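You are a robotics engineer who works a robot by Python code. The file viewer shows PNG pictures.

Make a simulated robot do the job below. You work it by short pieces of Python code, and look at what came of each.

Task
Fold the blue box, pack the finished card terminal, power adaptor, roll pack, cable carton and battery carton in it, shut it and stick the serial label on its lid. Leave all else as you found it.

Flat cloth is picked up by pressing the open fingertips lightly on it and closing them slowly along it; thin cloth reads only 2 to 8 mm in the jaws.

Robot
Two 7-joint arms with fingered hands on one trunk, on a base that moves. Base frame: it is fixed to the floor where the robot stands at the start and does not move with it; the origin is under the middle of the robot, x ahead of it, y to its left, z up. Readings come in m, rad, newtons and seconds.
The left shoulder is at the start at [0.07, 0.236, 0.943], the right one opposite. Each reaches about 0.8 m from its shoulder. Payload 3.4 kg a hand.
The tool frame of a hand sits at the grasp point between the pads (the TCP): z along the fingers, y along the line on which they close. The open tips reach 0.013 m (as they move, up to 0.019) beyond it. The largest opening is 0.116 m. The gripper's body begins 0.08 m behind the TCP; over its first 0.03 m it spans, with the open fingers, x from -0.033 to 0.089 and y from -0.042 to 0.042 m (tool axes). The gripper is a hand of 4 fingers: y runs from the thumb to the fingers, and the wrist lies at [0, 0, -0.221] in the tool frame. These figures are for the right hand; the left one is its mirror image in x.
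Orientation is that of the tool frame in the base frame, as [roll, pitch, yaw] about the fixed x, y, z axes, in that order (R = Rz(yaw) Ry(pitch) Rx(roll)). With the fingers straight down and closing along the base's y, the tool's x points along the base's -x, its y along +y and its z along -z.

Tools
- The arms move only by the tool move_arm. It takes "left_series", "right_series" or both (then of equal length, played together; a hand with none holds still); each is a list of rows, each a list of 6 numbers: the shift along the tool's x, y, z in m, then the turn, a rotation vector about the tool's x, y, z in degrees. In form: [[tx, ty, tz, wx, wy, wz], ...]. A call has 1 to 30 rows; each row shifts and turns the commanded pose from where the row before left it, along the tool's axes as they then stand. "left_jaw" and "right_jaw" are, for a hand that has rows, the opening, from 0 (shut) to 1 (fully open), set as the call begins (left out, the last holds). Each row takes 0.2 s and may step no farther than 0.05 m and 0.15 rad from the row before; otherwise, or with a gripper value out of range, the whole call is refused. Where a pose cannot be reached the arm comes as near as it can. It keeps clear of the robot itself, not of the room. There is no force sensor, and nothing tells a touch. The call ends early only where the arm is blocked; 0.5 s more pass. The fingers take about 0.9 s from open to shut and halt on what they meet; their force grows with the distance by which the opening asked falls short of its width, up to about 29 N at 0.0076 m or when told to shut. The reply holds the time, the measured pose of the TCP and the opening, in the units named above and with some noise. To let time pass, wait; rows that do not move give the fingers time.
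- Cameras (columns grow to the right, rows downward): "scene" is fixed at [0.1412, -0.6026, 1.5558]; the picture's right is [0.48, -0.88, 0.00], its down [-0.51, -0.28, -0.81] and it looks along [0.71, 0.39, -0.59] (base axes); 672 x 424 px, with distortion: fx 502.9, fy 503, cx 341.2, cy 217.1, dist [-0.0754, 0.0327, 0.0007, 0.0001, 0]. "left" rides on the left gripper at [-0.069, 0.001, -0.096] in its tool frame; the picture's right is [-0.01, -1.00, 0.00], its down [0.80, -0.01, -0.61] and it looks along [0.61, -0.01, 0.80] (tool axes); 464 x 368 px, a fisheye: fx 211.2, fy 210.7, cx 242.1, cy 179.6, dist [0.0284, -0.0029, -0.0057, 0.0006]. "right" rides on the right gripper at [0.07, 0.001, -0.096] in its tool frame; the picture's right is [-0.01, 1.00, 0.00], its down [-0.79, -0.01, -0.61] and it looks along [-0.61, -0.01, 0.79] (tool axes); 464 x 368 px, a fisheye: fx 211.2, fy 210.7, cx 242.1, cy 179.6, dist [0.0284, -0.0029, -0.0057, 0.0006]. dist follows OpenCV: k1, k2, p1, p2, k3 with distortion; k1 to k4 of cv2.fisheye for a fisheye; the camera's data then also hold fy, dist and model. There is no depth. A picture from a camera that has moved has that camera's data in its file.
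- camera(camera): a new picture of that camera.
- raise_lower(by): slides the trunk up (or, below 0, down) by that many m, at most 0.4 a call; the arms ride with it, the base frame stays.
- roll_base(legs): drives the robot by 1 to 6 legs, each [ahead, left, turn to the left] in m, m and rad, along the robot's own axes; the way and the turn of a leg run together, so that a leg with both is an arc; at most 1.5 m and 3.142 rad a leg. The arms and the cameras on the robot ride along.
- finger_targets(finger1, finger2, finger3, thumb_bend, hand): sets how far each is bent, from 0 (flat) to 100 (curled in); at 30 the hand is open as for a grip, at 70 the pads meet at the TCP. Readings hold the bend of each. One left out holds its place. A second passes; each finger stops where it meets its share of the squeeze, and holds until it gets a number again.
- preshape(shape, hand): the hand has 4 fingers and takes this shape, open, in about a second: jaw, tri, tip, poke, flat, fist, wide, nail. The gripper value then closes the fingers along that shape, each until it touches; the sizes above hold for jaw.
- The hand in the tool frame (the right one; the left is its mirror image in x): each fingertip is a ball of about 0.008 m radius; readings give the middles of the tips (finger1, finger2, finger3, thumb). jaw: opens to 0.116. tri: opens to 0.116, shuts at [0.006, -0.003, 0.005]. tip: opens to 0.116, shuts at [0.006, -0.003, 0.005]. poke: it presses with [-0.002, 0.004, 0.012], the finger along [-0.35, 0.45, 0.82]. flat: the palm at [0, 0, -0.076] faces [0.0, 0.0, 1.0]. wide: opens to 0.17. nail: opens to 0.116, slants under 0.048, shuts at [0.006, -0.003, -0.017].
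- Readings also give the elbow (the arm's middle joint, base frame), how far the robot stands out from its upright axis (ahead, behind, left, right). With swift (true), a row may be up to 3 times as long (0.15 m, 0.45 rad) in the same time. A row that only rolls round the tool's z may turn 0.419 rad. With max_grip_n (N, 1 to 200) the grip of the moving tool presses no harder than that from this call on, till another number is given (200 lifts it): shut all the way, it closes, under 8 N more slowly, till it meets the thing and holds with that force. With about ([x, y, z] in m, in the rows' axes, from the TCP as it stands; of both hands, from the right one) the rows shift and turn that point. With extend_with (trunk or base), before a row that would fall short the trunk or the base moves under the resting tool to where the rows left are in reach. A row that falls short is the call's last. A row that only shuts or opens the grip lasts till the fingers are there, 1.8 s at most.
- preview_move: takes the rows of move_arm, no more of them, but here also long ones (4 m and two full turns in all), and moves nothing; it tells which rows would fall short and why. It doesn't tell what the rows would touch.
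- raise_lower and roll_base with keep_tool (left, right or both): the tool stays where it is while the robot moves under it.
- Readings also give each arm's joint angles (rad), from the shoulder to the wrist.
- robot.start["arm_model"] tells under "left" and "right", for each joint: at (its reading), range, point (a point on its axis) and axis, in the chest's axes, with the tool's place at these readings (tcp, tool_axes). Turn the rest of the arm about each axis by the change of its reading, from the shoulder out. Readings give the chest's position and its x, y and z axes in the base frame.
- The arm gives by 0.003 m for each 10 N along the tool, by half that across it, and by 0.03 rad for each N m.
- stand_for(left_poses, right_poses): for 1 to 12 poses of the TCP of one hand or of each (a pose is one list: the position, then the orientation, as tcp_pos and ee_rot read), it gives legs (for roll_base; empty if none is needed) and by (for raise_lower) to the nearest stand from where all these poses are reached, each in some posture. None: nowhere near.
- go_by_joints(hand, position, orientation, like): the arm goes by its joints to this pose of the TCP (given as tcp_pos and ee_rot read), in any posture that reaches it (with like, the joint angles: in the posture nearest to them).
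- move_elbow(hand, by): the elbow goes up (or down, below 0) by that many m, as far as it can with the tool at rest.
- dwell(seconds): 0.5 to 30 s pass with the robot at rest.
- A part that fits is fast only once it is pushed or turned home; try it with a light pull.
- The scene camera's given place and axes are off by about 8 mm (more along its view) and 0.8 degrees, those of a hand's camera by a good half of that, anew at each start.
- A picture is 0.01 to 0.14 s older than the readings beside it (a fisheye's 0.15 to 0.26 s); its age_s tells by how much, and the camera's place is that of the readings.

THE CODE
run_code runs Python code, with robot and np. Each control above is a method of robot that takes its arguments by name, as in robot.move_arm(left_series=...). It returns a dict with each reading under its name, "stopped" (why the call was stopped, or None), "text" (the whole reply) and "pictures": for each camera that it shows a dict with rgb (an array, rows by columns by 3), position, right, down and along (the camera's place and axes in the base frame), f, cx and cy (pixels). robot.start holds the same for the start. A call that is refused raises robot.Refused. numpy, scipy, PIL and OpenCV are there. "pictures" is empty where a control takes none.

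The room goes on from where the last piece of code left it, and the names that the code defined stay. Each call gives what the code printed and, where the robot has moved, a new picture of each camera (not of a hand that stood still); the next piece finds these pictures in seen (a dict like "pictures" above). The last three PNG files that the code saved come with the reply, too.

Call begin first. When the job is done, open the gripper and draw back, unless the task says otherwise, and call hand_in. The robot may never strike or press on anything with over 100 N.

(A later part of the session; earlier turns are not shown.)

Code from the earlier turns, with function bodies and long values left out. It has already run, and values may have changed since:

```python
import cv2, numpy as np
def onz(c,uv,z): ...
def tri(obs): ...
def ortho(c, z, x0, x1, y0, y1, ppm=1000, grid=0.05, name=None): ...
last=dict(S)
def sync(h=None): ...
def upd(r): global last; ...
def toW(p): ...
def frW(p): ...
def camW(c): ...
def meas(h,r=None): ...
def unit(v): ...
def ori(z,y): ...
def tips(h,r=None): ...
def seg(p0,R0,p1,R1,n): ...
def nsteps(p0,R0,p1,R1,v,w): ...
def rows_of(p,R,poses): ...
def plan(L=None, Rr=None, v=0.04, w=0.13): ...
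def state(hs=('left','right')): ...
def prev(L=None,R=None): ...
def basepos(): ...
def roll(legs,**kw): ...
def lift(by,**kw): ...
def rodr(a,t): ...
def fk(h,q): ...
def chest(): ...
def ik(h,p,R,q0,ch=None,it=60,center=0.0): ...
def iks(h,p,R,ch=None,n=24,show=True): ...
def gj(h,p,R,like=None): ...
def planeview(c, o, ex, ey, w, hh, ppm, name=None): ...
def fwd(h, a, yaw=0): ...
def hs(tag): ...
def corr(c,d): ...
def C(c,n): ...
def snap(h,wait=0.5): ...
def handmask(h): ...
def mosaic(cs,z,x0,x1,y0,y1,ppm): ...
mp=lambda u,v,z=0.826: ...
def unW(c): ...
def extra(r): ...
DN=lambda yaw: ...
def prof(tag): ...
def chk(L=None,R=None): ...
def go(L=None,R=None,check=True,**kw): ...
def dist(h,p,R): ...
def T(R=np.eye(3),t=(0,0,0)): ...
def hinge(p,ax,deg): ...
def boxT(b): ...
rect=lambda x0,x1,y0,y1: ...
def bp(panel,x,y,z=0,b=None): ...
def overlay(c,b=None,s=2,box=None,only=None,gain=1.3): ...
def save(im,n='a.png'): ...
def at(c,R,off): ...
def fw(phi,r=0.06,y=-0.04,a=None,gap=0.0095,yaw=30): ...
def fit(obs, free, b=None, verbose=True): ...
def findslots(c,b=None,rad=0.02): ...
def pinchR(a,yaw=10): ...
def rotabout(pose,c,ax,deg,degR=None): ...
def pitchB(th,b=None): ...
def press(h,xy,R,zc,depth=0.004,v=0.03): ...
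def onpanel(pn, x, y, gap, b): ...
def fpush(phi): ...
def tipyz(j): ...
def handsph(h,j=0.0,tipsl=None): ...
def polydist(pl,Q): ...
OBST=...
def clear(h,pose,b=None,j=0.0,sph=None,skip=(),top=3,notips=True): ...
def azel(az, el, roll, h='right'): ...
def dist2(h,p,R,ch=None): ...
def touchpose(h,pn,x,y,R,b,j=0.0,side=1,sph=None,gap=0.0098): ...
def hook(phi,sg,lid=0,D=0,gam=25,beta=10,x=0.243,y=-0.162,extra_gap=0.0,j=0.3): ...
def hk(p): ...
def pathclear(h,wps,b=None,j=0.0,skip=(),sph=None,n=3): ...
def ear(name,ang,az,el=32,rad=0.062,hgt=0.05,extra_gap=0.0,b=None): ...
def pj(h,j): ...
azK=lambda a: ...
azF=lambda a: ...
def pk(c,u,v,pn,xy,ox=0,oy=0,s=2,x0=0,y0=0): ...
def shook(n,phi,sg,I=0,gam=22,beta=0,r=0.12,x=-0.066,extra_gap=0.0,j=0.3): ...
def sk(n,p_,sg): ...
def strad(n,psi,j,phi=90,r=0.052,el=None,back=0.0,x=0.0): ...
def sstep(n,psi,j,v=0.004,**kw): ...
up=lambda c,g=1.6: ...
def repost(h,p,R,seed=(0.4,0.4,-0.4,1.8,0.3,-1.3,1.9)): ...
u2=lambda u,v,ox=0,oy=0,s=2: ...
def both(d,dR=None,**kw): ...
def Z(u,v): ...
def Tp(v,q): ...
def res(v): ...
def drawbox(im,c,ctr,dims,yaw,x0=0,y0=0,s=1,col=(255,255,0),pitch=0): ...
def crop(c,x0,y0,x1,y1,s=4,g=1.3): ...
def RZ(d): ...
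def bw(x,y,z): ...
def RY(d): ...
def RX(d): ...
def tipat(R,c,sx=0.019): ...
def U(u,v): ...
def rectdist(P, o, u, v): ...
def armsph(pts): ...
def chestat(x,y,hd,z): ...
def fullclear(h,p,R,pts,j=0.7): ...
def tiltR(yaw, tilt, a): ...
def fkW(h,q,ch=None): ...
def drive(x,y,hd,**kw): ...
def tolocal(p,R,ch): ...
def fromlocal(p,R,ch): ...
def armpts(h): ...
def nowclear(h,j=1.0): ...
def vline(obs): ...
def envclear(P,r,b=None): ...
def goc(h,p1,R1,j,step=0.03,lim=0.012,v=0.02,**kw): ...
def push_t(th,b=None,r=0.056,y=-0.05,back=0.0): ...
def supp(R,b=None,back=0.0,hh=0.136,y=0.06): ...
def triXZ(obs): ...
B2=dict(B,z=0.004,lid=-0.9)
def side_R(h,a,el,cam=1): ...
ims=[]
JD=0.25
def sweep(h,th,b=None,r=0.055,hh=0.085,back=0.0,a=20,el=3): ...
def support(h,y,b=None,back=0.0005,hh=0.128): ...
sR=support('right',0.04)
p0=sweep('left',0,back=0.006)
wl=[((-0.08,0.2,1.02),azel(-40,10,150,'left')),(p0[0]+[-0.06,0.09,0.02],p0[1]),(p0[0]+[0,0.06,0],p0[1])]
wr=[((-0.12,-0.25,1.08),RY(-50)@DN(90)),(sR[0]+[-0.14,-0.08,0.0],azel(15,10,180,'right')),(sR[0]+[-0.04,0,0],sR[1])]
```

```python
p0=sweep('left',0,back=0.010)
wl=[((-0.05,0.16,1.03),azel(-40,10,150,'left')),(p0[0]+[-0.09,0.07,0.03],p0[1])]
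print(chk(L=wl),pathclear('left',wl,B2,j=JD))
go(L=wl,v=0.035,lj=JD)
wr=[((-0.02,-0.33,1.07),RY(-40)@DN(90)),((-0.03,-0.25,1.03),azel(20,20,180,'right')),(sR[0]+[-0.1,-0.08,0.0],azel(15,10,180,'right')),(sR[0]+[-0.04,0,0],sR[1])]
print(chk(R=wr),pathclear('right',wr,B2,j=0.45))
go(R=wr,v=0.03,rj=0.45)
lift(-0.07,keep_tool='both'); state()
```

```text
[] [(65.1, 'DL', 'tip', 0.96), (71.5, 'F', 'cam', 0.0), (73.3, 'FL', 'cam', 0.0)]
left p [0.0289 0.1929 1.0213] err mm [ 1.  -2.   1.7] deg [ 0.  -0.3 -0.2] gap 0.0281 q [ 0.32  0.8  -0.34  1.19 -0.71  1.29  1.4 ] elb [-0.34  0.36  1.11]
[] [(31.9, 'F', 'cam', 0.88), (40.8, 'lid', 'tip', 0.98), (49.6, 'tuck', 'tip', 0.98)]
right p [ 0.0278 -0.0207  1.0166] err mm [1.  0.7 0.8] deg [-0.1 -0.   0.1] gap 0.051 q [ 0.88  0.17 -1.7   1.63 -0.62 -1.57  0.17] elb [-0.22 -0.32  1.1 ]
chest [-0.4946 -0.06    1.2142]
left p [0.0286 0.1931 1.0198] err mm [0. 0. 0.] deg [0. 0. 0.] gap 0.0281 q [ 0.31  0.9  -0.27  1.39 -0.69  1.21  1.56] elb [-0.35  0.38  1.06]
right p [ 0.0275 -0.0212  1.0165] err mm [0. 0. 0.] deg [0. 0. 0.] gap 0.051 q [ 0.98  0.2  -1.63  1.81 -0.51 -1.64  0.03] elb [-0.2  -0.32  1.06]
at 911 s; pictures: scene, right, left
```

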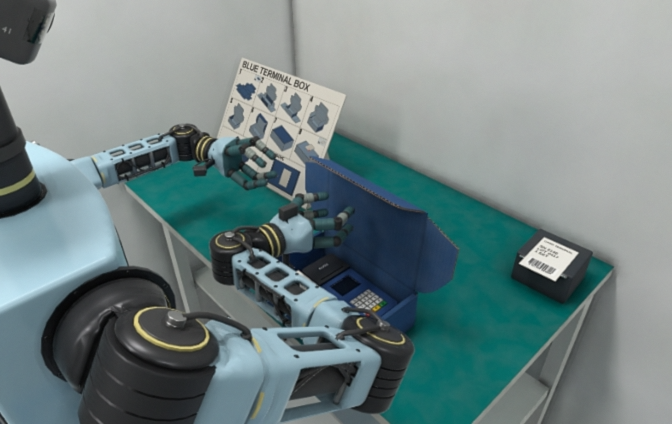

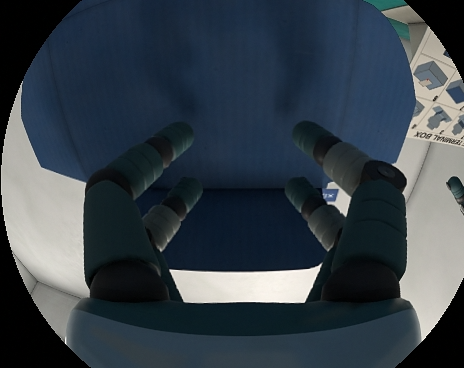

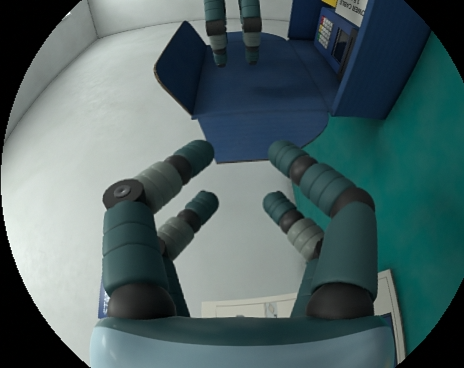

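```python
go(R=[sR],v=0.01)
wl=[(p0[0]+[0,0.05,0],p0[1]),p0]
print(pathclear('left',wl,B2,j=JD),chk(L=wl))
go(L=wl,v=0.015)
c0=snap('left',0.5); print(nowclear('left',JD))
wl=[sweep('left',t,back=bk) for t,bk in ((8,0.005),(18,0.002),(28,0),(37,0),(46,0))]
go(L=wl,v=0.008)
cl=snap('left',0.5); cr=snap('right',0); cs=snap('scene',0); state(['right'])
b=dict(B2,DL=46)
save(np.hstack([overlay(c0,B2,gain=1.4),overlay(cl,b,gain=1.4)]),'a.png'); save(overlay(cs,dict(b,z=0),s=4,box=(240,115,470,385),gain=1.4),'b.png')
```

```text
right p [ 0.0673 -0.021   1.0151] err mm [ 0.4  0.3 -0.7] deg [ 0.1 -0.1  0.4] gap 0.051 q [ 1.    0.2  -1.59  1.69 -0.49 -1.52  0.06] elb [-0.19 -0.32  1.07]
[(0.1, 'DL', 'dist', 0.93), (47.7, 'lid', 'tip', 0.93), (71.3, 'SL', 'tip', 0.93)] []
left p [0.1184 0.1232 0.9895] err mm [ 0.4 -1.7 -0.1] deg [-0.  -0.  -0.1] gap 0.0281 q [ 0.69  0.58 -0.5   0.95 -0.85  1.23  1.5 ] elb [-0.26  0.31  1.05]
{'sign': 0.099, 'wall': 0.388, 'lwall': 0.331, 'lid': -0.001}
left p [0.0666 0.1168 0.9953] err mm [1.2 1.1 2.1] deg [-0.   0.4  0. ] gap 0.0279 q [ 0.44  0.72 -0.42  1.34 -0.82  1.09  1.59] elb [-0.31  0.34  1.03]
right p [ 0.0672 -0.022   1.016 ] err mm [ 0.3 -0.6  0.2] deg [ 0.1 -0.3  0.1] gap 0.0512 q [ 1.01  0.2  -1.59  1.7  -0.49 -1.52  0.05] elb [-0.19 -0.32  1.06]
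at 920 s; pictures: scene, right, left, a.png, b.png
```

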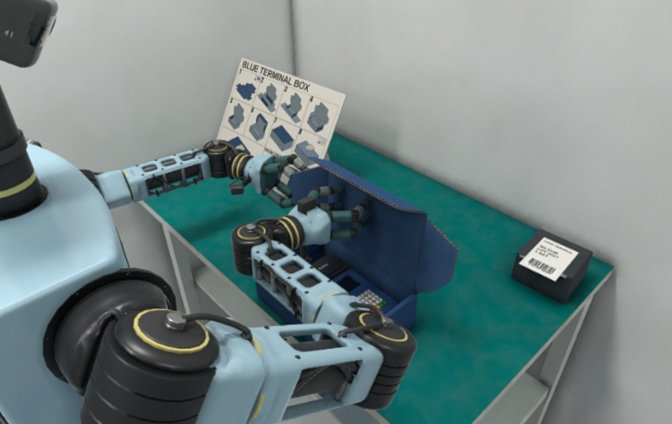

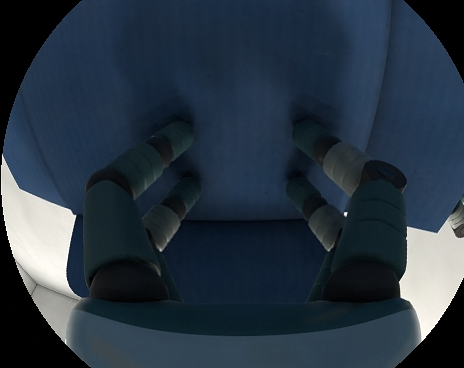

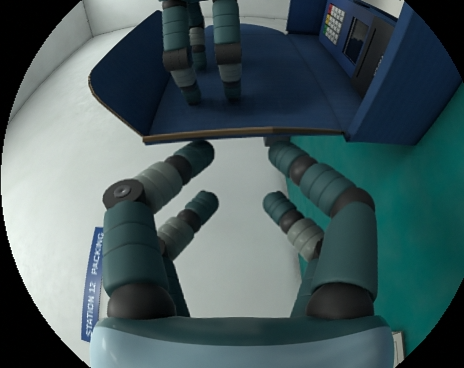

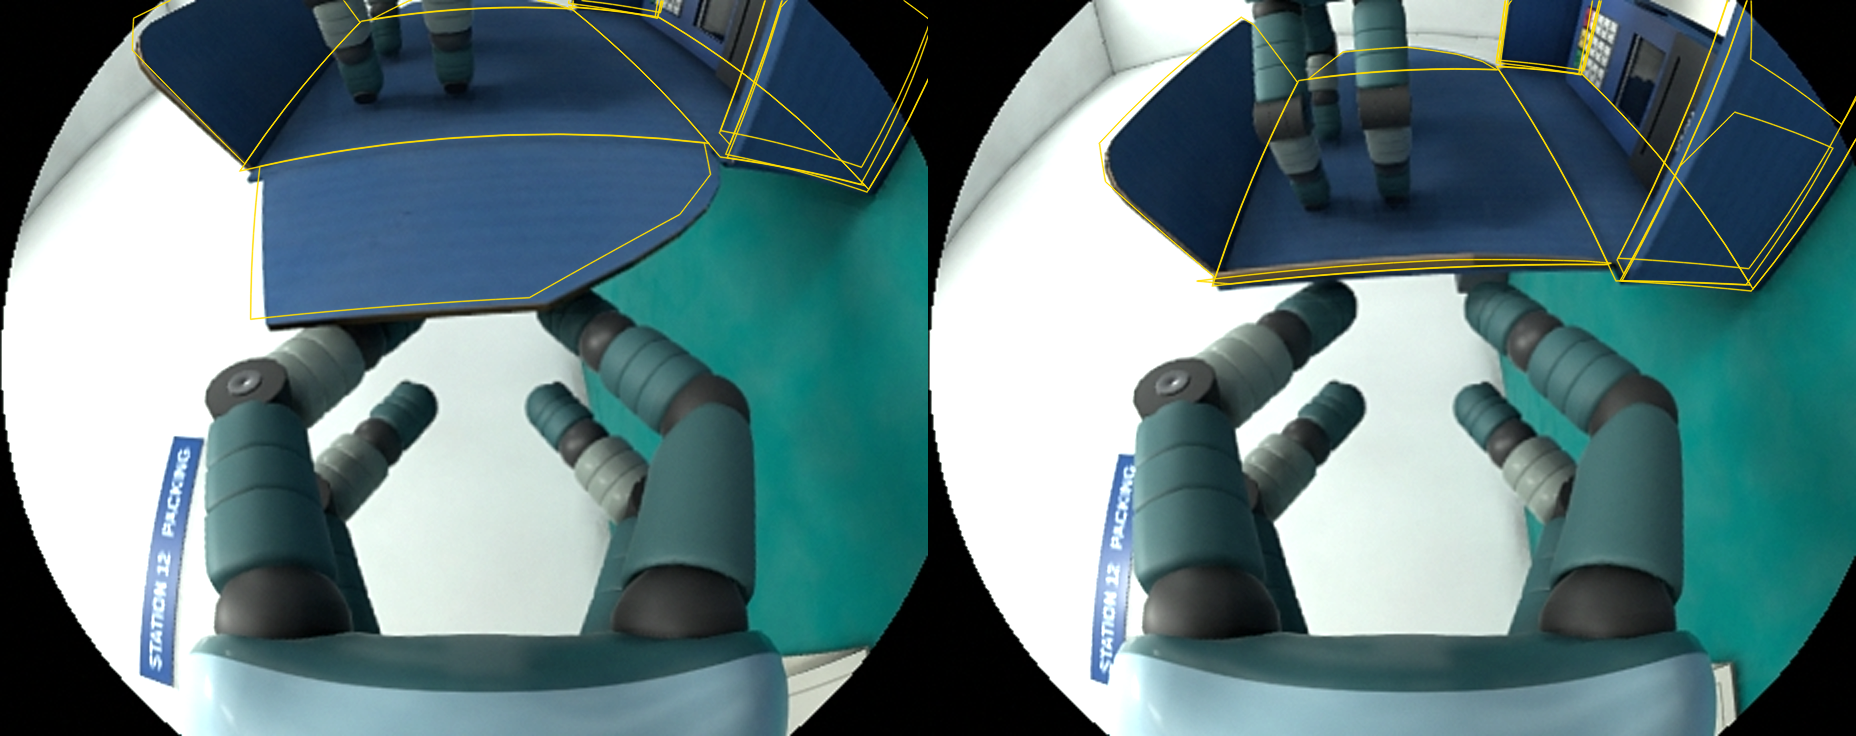

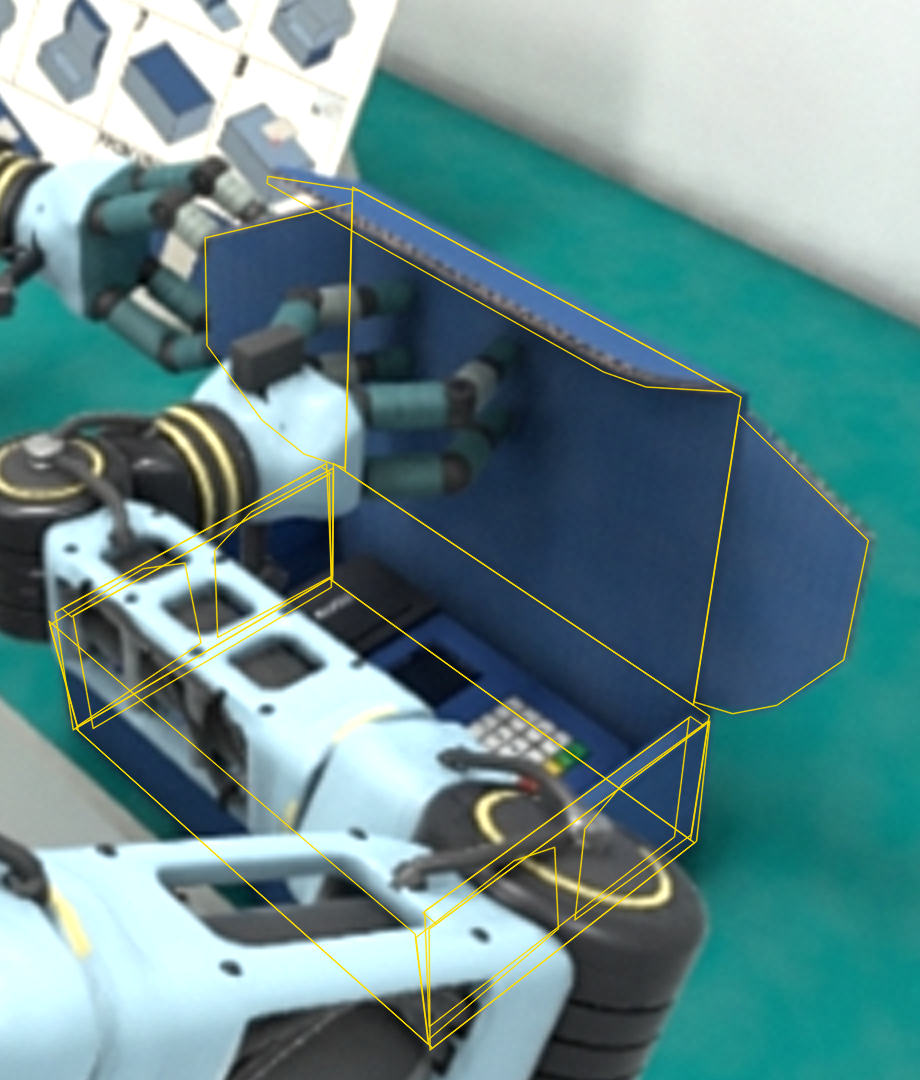

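```python
wl=[sweep('left',t) for t in (55,65,75,85,94)]
print(chk(L=wl))
go(L=wl,v=0.008)
cl=snap('left',0.5); cr=snap('right',0); cs=snap('scene',0); state(['right'])
b=dict(B2,DL=96)
save(np.hstack([overlay(cr,b,gain=1.8),overlay(cl,b,gain=1.4)]),'a.png'); save(overlay(cs,dict(b,z=0),s=4,box=(240,115,470,385),gain=1.4),'b.png')
```

```text
[]
left p [0.0425 0.0777 0.9945] err mm [ 0.2  1.1 -0.2] deg [-0.1  0.3 -0.1] gap 0.0284 q [ 0.36  0.74 -0.44  1.52 -0.84  0.95  1.63] elb [-0.33  0.35  1.02]
right p [ 0.067  -0.0212  1.0153] err mm [ 0.1  0.1 -0.5] deg [ 0.1 -0.2  0.4] gap 0.0514 q [ 1.01  0.2  -1.58  1.7  -0.48 -1.52  0.05] elb [-0.19 -0.32  1.06]
at 923 s; pictures: scene, left, a.png, b.png
```

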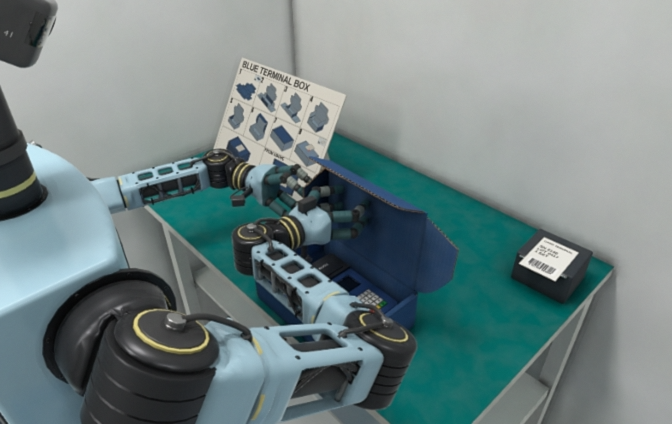

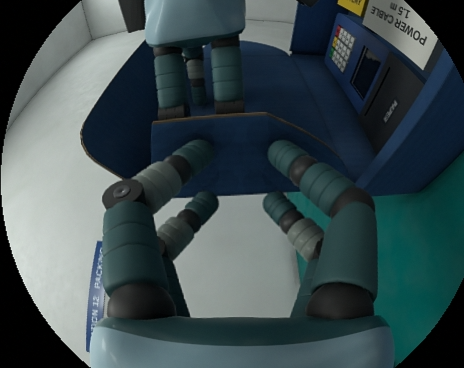

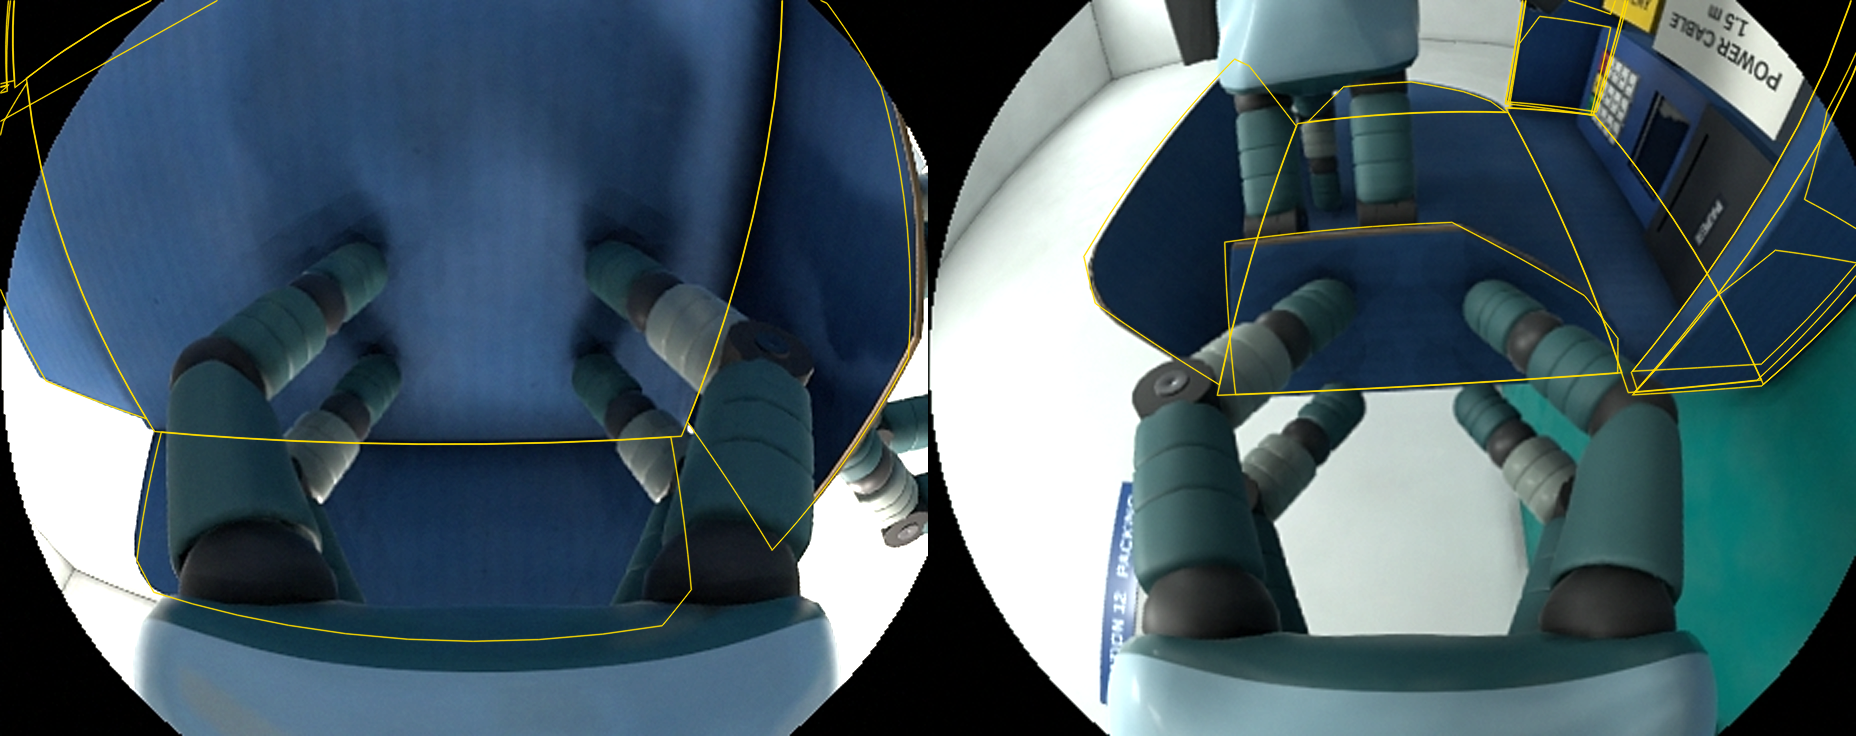

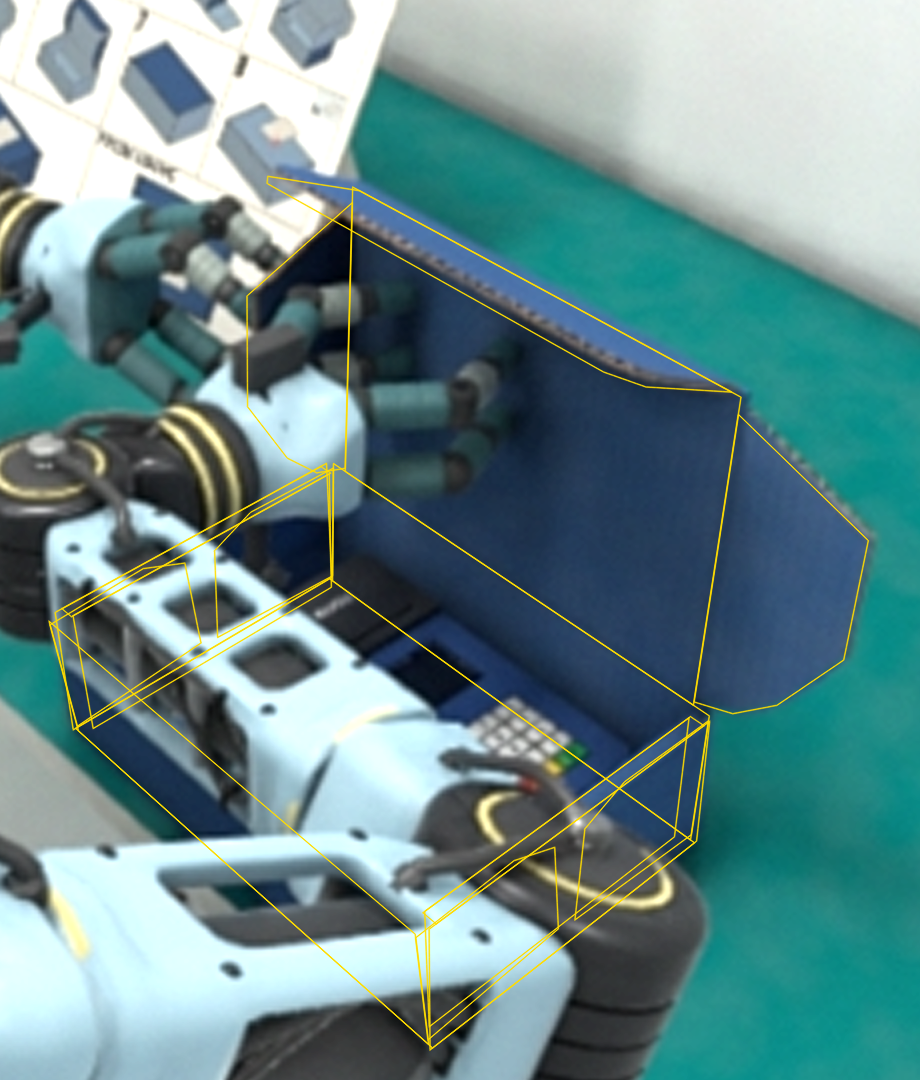

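```python
wl=[sweep('left',t) for t in (85,75,65,55,48)]
wl.append((wl[-1][0]+[0,0.05,0.005],wl[-1][1]))
go(L=wl,v=0.012)
B2['DL']=63
cl=snap('left',0.5); save(overlay(cl,B2,gain=1.4),'a.png')
q0=sweep('right',0,back=0.010)
wr=[(sR[0]+[-0.06,0,0],sR[1]),(sR[0]+[-0.12,-0.12,0.01],azel(20,10,180,'right')),((-0.05,-0.28,1.03),azel(40,10,-150,'right')),(q0[0]+[-0.09,-0.07,0.03],q0[1])]
print(chk(R=wr),pathclear('right',wr,B2,j=0.45))
sL=support('left',-0.04)
wl=[((-0.05,0.16,1.03),azel(-40,10,150,'left')),(sL[0]+[-0.12,0.12,0.01],azel(-20,10,180,'left')),(sL[0]+[-0.1,0.01,0],sL[1]),(sL[0]+[-0.04,0,0],sL[1])]
print(pathclear('left',wl,B2,j=0.45))
```

```text
left p [0.0635 0.164  0.9986] err mm [-0.3 -0.4  0.3] deg [ 0.   0.3 -0.1] gap 0.0284 q [ 0.47  0.78 -0.4   1.24 -0.76  1.2   1.55] elb [-0.31  0.36  1.05]
['right hand would fall short: row 7, 8 (row 7: joint 4 at its end (1 is at the shoulder); short by 0.01 m and 0.035 rad; another posture of the arm reaches the last pose; with extend_with the robot looks for a place from which the rows are in reach)'] [(10.9, 'lid', 'tip', 0.0), (29.1, 'F', 'cam', 0.1), (35.6, 'tuck', 'tip', 0.0)]
[(28.1, 'F', 'cam', 0.9), (40.8, 'lid', 'tip', 0.98), (41.3, 'DL', 'tip', 0.48)]
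at 926 s; pictures: scene, left, a.png
```

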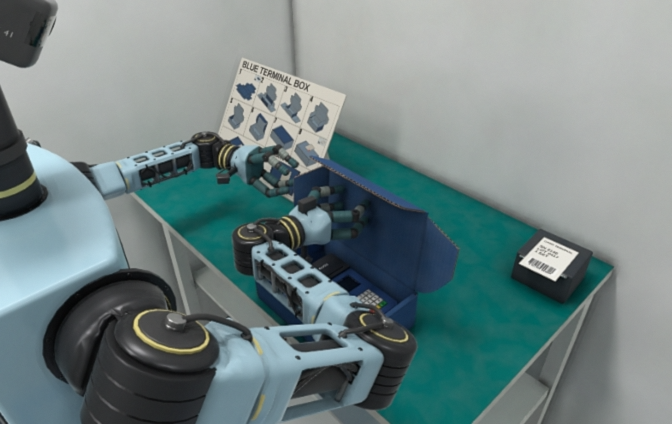

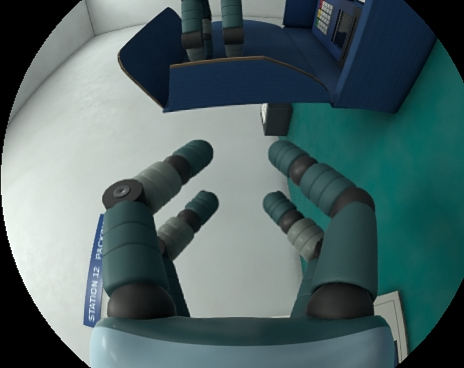

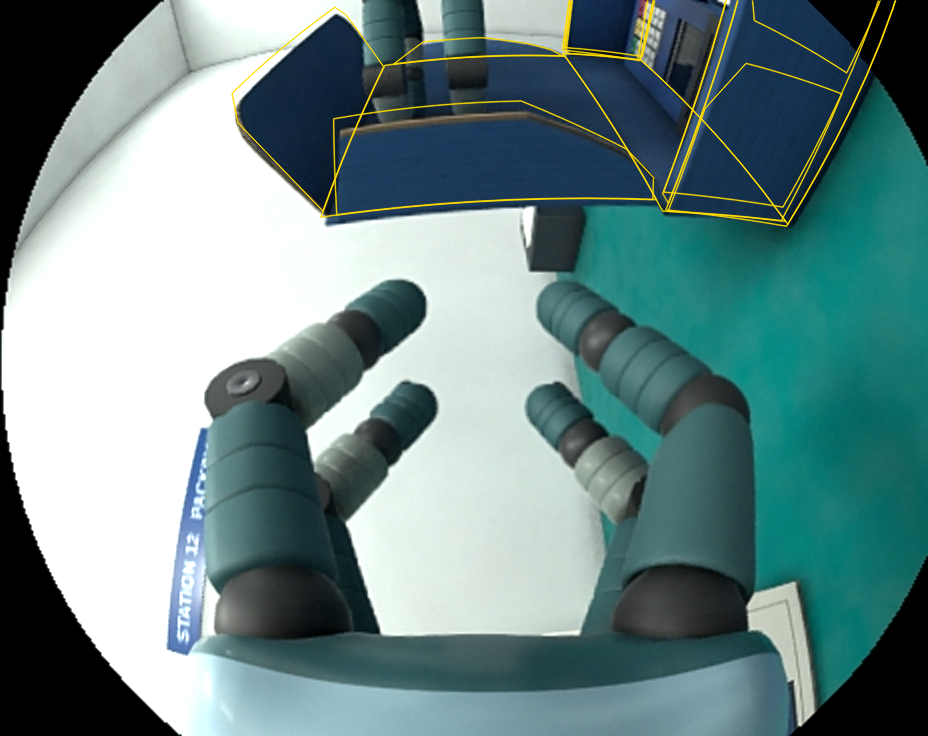

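```python
B2['DL']=58
go(R=[wr[0]],v=0.02)
lift(0.07,keep_tool='both')
wr=[(sR[0]+[-0.10,-0.10,0.01],azel(20,10,180,'right')),((-0.04,-0.28,1.03),azel(40,10,-150,'right')),(q0[0]+[-0.09,-0.07,0.03],q0[1])]
print(chk(R=wr),pathclear('right',wr,B2,j=0.45))
go(R=wr,v=0.03,rj=JD)
print(chk(L=wl))
go(L=wl,v=0.03,lj=0.45)
lift(-0.07,keep_tool='both'); state()
```

```text
right p [ 0.006  -0.0213  1.0158] err mm [-0.9  0.1  0. ] deg [ 0.1 -0.1  0.4] gap 0.0514 q [ 0.96  0.21 -1.65  1.87 -0.54 -1.69  0.02] elb [-0.2  -0.33  1.06]
chest [-0.4947 -0.0604  1.283 ]
[] [(28.1, 'F', 'cam', 0.0), (57.1, 'SR', 'cam', 0.32), (57.7, 'FR', 'cam', 0.29)]
right p [ 0.0219 -0.3187  1.0212] err mm [-2.1 -0.1  1.6] deg [ 0.1 -0.  -0.1] gap 0.029 q [ 0.29  0.9  -0.43  1.26 -0.57  1.2   1.35] elb [-0.35 -0.51  1.12]
[]
left p [ 0.0273 -0.1015  1.0155] err mm [ 1.3 -0.1 -0.3] deg [0.2 0.2 0.2] gap 0.0521 q [ 0.23  0.05 -1.04  1.64 -1.16 -1.07 -0.22] elb [-0.36  0.16  1.02]
chest [-0.4948 -0.0646  1.2125]
left p [ 0.0278 -0.1002  1.0159] err mm [0. 0. 0.] deg [0. 0. 0.] gap 0.0521 q [ 0.27  0.02 -1.    1.82 -1.03 -1.14 -0.46] elb [-0.34  0.16  0.95]
right p [ 0.0217 -0.3191  1.0217] err mm [0. 0. 0.] deg [0. 0. 0.] gap 0.029 q [ 0.28  1.03 -0.36  1.46 -0.53  1.12  1.5 ] elb [-0.36 -0.53  1.08]
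at 942 s; pictures: scene, right, left
```

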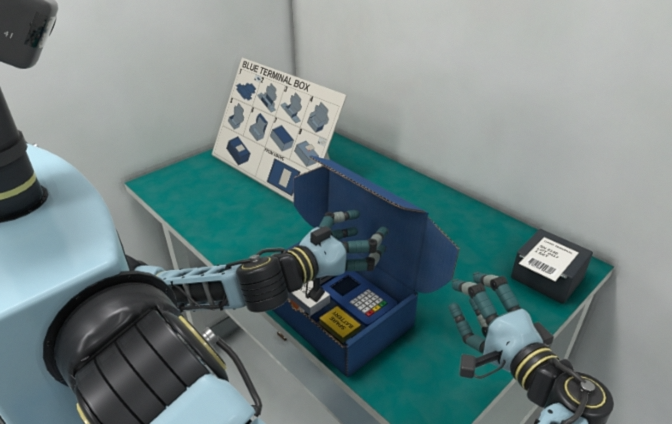

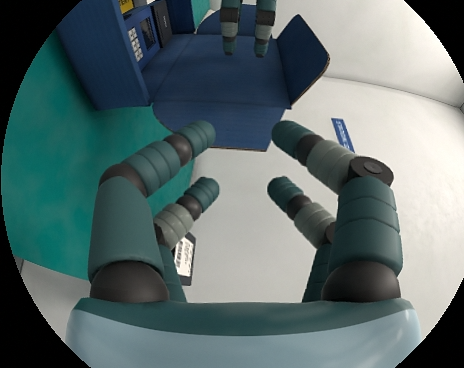

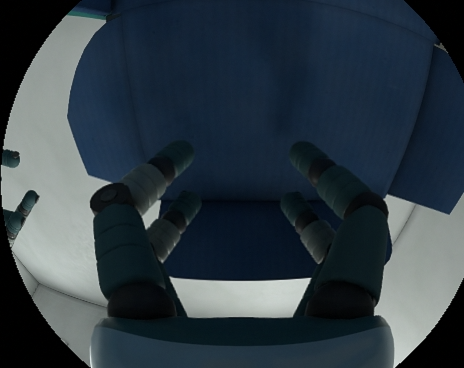

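```python
go(L=[sL],v=0.01)
wr=[(q0[0]+[0,-0.05,0],q0[1]),q0]
print(pathclear('right',wr,B2,j=JD),chk(R=wr))
go(R=wr,v=0.015)
wr=[sweep('right',t,back=bk) for t,bk in ((8,0.005),(18,0.002),(28,0),(37,0),(46,0))]
go(R=wr,v=0.008)
c0=snap('right',0.5); cs=snap('scene',0); state(['left'])
b=dict(B2,DR=47)
save(overlay(c0,b,gain=1.4),'a.png'); save(overlay(cs,dict(b,z=0),s=4,box=(240,115,470,385),gain=1.4),'b.png')
```

```text
left p [ 0.0662 -0.1015  1.0152] err mm [ 0.2 -0.1 -0.6] deg [-0.  -0.2 -0.1] gap 0.0521 q [ 0.35 -0.   -0.95  1.7  -0.99 -1.07 -0.43] elb [-0.32  0.15  0.96]
[(1.3, 'DR', 'dist', 0.93), (47.7, 'lid', 'tip', 0.93), (71.3, 'SR', 'tip', 0.93)] []
right p [ 0.1153 -0.2491  0.9895] err mm [ 1.3 -0.6 -0.1] deg [ 0.1 -0.  -0.1] gap 0.029 q [ 0.68  0.66 -0.6   1.03 -0.73  1.14  1.48] elb [-0.27 -0.45  1.05]
right p [ 0.0634 -0.2383  0.9923] err mm [ 1.7  0.  -0.9] deg [ 0.2  0.1 -0.3] gap 0.0289 q [ 0.46  0.81 -0.54  1.38 -0.68  0.99  1.52] elb [-0.32 -0.49  1.05]
left p [ 0.0658 -0.1018  1.0164] err mm [-0.2 -0.5  0.6] deg [-0.  -0.3 -0.3] gap 0.0524 q [ 0.35 -0.   -0.95  1.71 -0.99 -1.07 -0.43] elb [-0.32  0.15  0.96]
at 950 s; pictures: scene, right, left, a.png, b.png
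```

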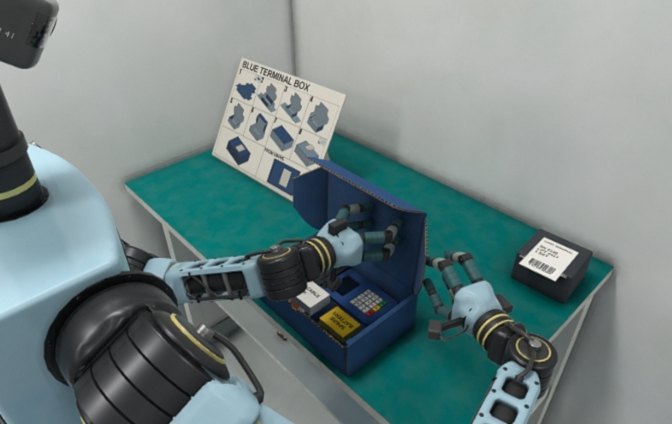

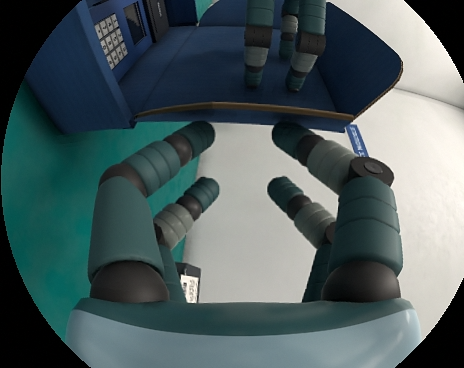

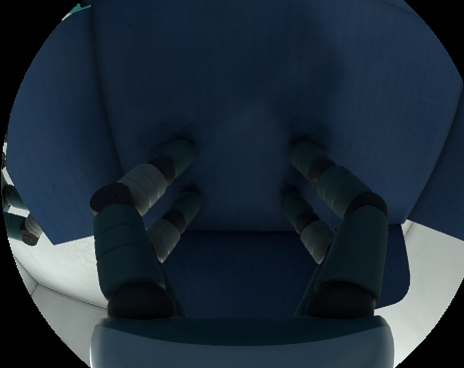

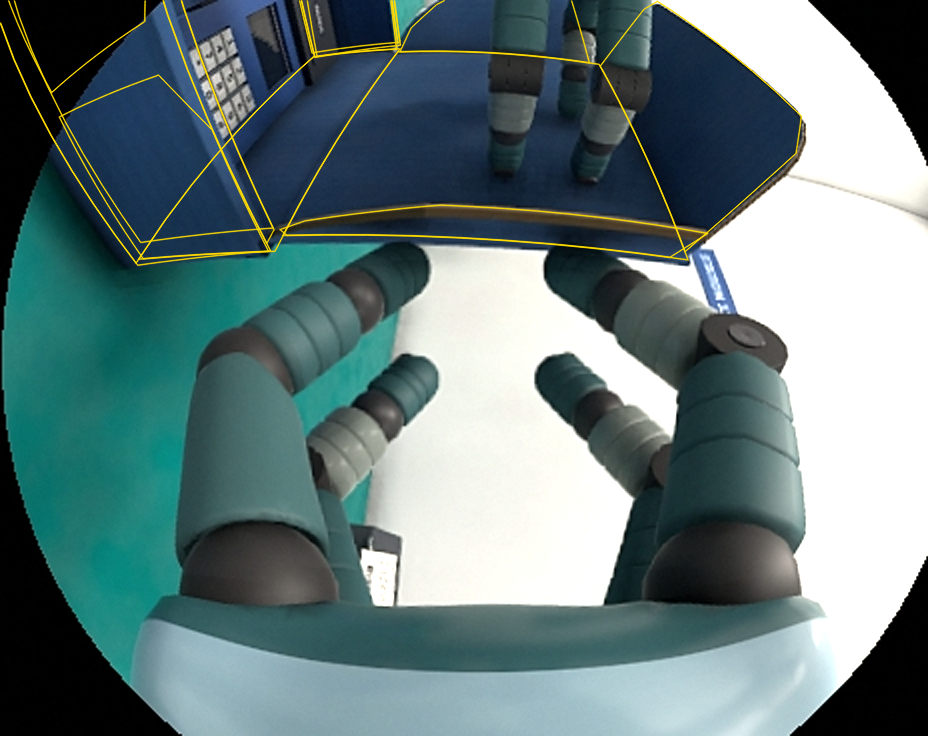

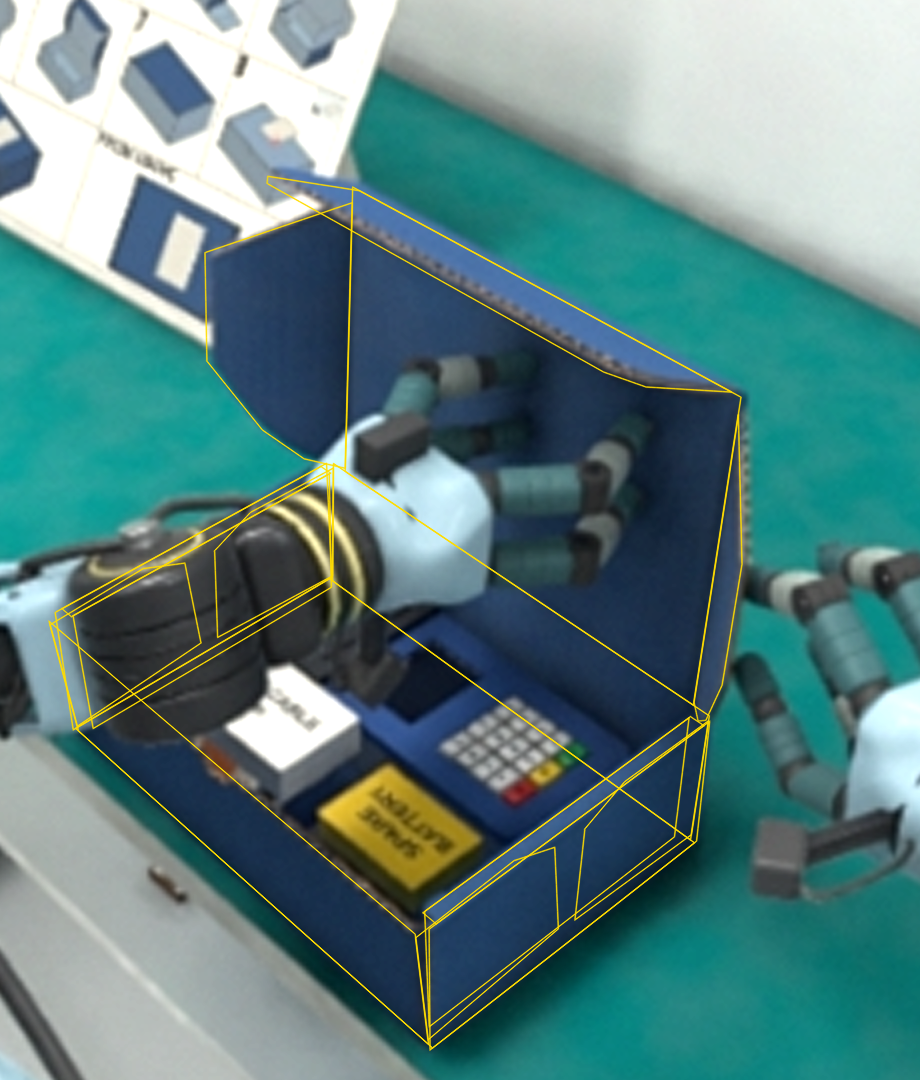

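```python
wr=[sweep('right',t) for t in (55,65,75,85,94)]
go(R=wr,v=0.008)
c0=snap('right',0.5); cs=snap('scene',0)
b=dict(B2,DR=94)
a=overlay(c0,b,gain=1.4); save(overlay(cs,dict(b,z=0),s=4,box=(240,115,470,385),gain=1.4),'b.png')
wr=[sweep('right',t) for t in (85,75,65,55,46)]
wr.append((wr[-1][0]+[0,-0.05,0.005],wr[-1][1]))
go(R=wr,v=0.012)
B2['DR']=58
c1=snap('right',0.5); save(np.hstack([a,overlay(c1,B2,gain=1.4)]),'a.png')
```

```text
right p [ 0.0398 -0.1993  0.9931] err mm [ 0.4 -0.5 -1.6] deg [ 0.2  0.1 -0. ] gap 0.0289 q [ 0.39  0.83 -0.56  1.56 -0.7   0.85  1.54] elb [-0.33 -0.49  1.04]
right p [ 0.0622 -0.289   0.9988] err mm [ 0.4 -0.7  0.6] deg [ 0.1 -0.  -0.1] gap 0.0292 q [ 0.48  0.87 -0.51  1.28 -0.62  1.12  1.48] elb [-0.32 -0.49  1.06]
at 956 s; pictures: scene, right, b.png, a.png
```

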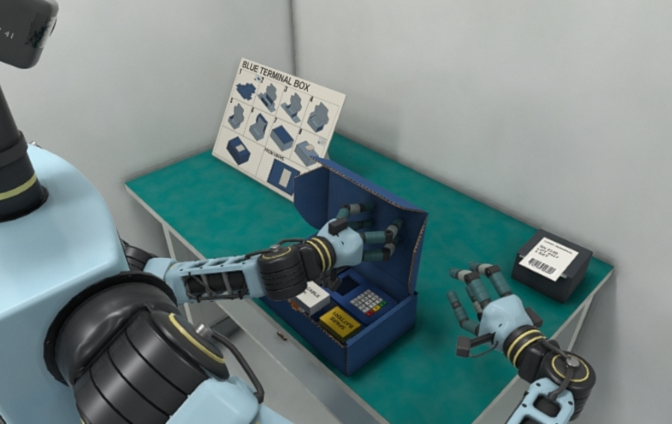

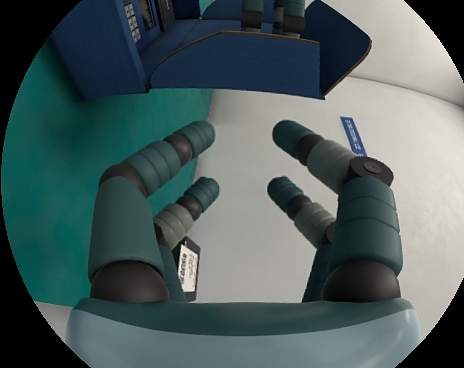

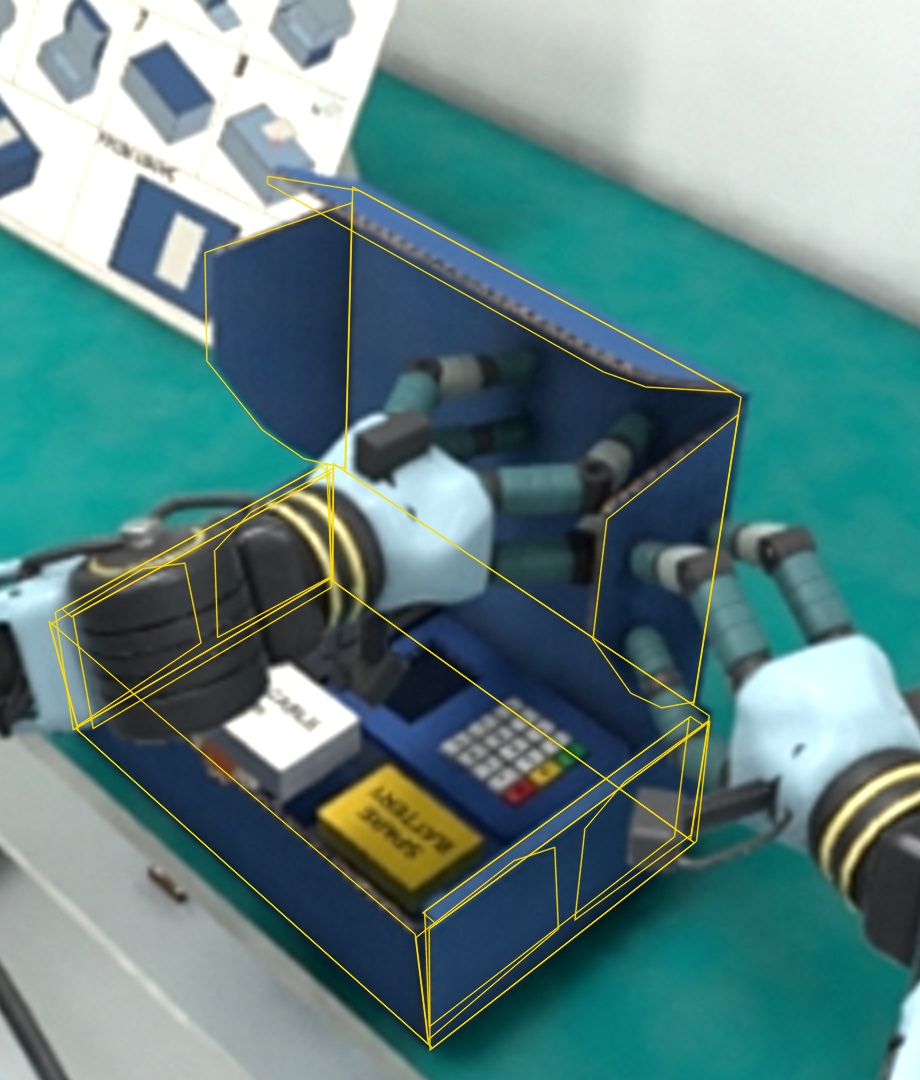

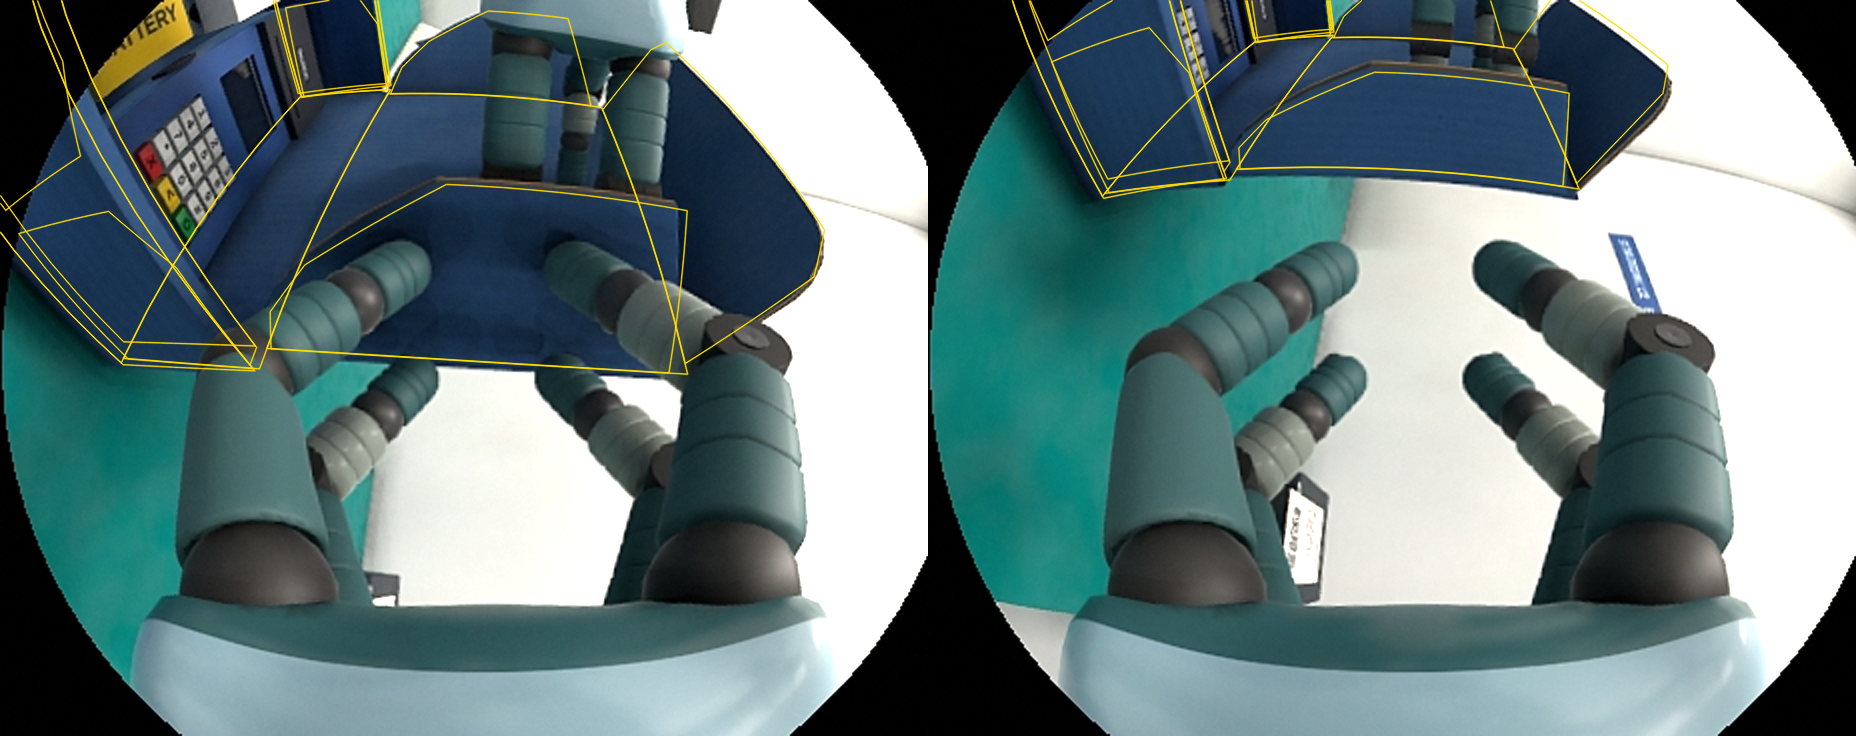

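```python
B2.update(DR=62,DL=58,tuck=63)
go(L=[(sL[0]+[-0.06,0,0],sL[1])],v=0.02)
lift(0.07,keep_tool='both')
PK={'right':np.array([[0.0189,0.0119,-0.0167],[-0.0188,0.0106,-0.0187],[-0.019,-0.0121,-0.0189],[0.0029,0.0027,0.006]])}
PK['left']=PK['right']*[-1,1,1]
def pokeD(h,th,b=None,r=0.044,hh=0.118,back=0.0,a=10,el=28):
    pn='DL' if h=='left' else 'DR'; s=1 if h=='left' else -1
    b=dict(b or B2,**{pn:th}); R=side_R(h,a,el,1)
    return at(onpanel(pn,0.165+hh,s*(0.121+r),0.0094+back,b),R,PK[h][3])
pl=pokeD('left',58,back=0.035); pr=pokeD('right',62,back=0.035)
wl=[(sL[0]+[-0.11,0.05,0.005],azel(-10,8,180,'left')),(sL[0]+[-0.12,0.17,0.01],azel(-25,10,180,'left')),((-0.05,0.17,1.04),azel(-45,15,140,'left')),(pl[0]+[-0.02,0.03,0.0],pl[1])]
wr=[(pr[0]+[-0.02,-0.03,0.0],pr[1])]
print(chk(L=wl),pathclear('left',wl,B2,j=0.45),chk(R=wr),pathclear('right',wr,B2,j=JD))
go(L=wl,v=0.03); go(R=wr,v=0.03)
for h in ('left','right'):
    pj(h,1.0); upd(robot.preshape(shape='poke',hand=h)); upd(robot.dwell(seconds=0.5)); print(np.array(last[h+'_fingertips']))
for h in ('left','right'):
    S=handsph(h,tipsl=PK[h])
    for tau,th in ((-4,60),(-4,95),(30,95),(57,95),(62,95)):
        b=dict(B2,lid=tau+3,DL=th,DR=th); print(h,tau,th,clear(h,pokeD(h,th,b),b,sph=S,skip=('DL','DR'),top=3))
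```

```text
left p [ 0.0067 -0.1022  1.0144] err mm [ 0.7 -0.9 -1.4] deg [-0.  -0.3 -0.2] gap 0.0523 q [ 0.22  0.04 -1.03  1.88 -1.07 -1.16 -0.45] elb [-0.36  0.16  0.95]
chest [-0.4945 -0.064   1.2798]
[] [(27.5, 'F', 'cam', 0.0), (28.3, 'DL', 'tip', 0.95), (61.6, 'FL', 'cam', 0.36)] [] [(37.7, 'DR', 'tip', 0.83), (78.4, 'lid', 'tip', 0.83), (88.7, 'tuck', 'tip', 0.83)]
left p [0.053  0.1586 1.0247] err mm [ 0.9  1.1 -0.3] deg [-0.   0.3  0.1] gap 0.0523 q [ 0.79  0.9  -0.82  1.23 -0.94  1.24  1.66] elb [-0.28  0.38  1.16]
right p [ 0.0448 -0.2795  1.0254] err mm [ 0.8 -0.3  0.1] deg [-0.1 -0.2 -0.3] gap 0.0292 q [ 0.7   0.93 -0.74  1.33 -0.98  1.2   1.71] elb [-0.3  -0.5   1.16]
[[-0.0195  0.0127 -0.021 ]
 [ 0.0186  0.0119 -0.021 ]
 [ 0.0191 -0.0132 -0.0208]
 [-0.0005  0.0008  0.0062]]
[[ 0.0196  0.0138 -0.0206]
 [-0.0188  0.0135 -0.0215]
 [-0.0192 -0.0124 -0.0211]
 [ 0.0008  0.001   0.0066]]
left -4 60 [(7.9, 'DL', 'dist'), (35.6, 'lid', 'tip'), (37.6, 'tuck', 'prox')]
left -4 95 [(16.7, 'DL', 'dist'), (17.5, 'tuck', 'prox'), (28.4, 'lid', 'dist')]
left 30 95 [(10.9, 'tuck', 'prox'), (12.7, 'lid', 'prox'), (13.1, 'DL', 'prox')]
left 57 95 [(6.0, 'lid', 'prox'), (8.2, 'DL', 'prox'), (10.9, 'tuck', 'prox')]
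left 62 95 [(5.0, 'SL', 'tip'), (5.0, 'GL', 'tip'), (6.0, 'FL', 'tip')]
right -4 60 [(7.9, 'DR', 'dist'), (35.6, 'lid', 'tip'), (37.6, 'tuck', 'prox')]
right -4 95 [(16.7, 'DR', 'dist'), (17.5, 'tuck', 'prox'), (28.4, 'lid', 'dist')]
right 30 95 [(10.9, 'tuck', 'prox'), (12.7, 'lid', 'prox'), (13.1, 'DR', 'prox')]
right 57 95 [(6.0, 'lid', 'prox'), (8.2, 'DR', 'prox'), (10.9, 'tuck', 'prox')]
right 62 95 [(5.0, 'SR', 'tip'), (5.0, 'GR', 'tip'), (6.0, 'FR', 'tip')]
at 973 s; pictures: scene, right, left
```

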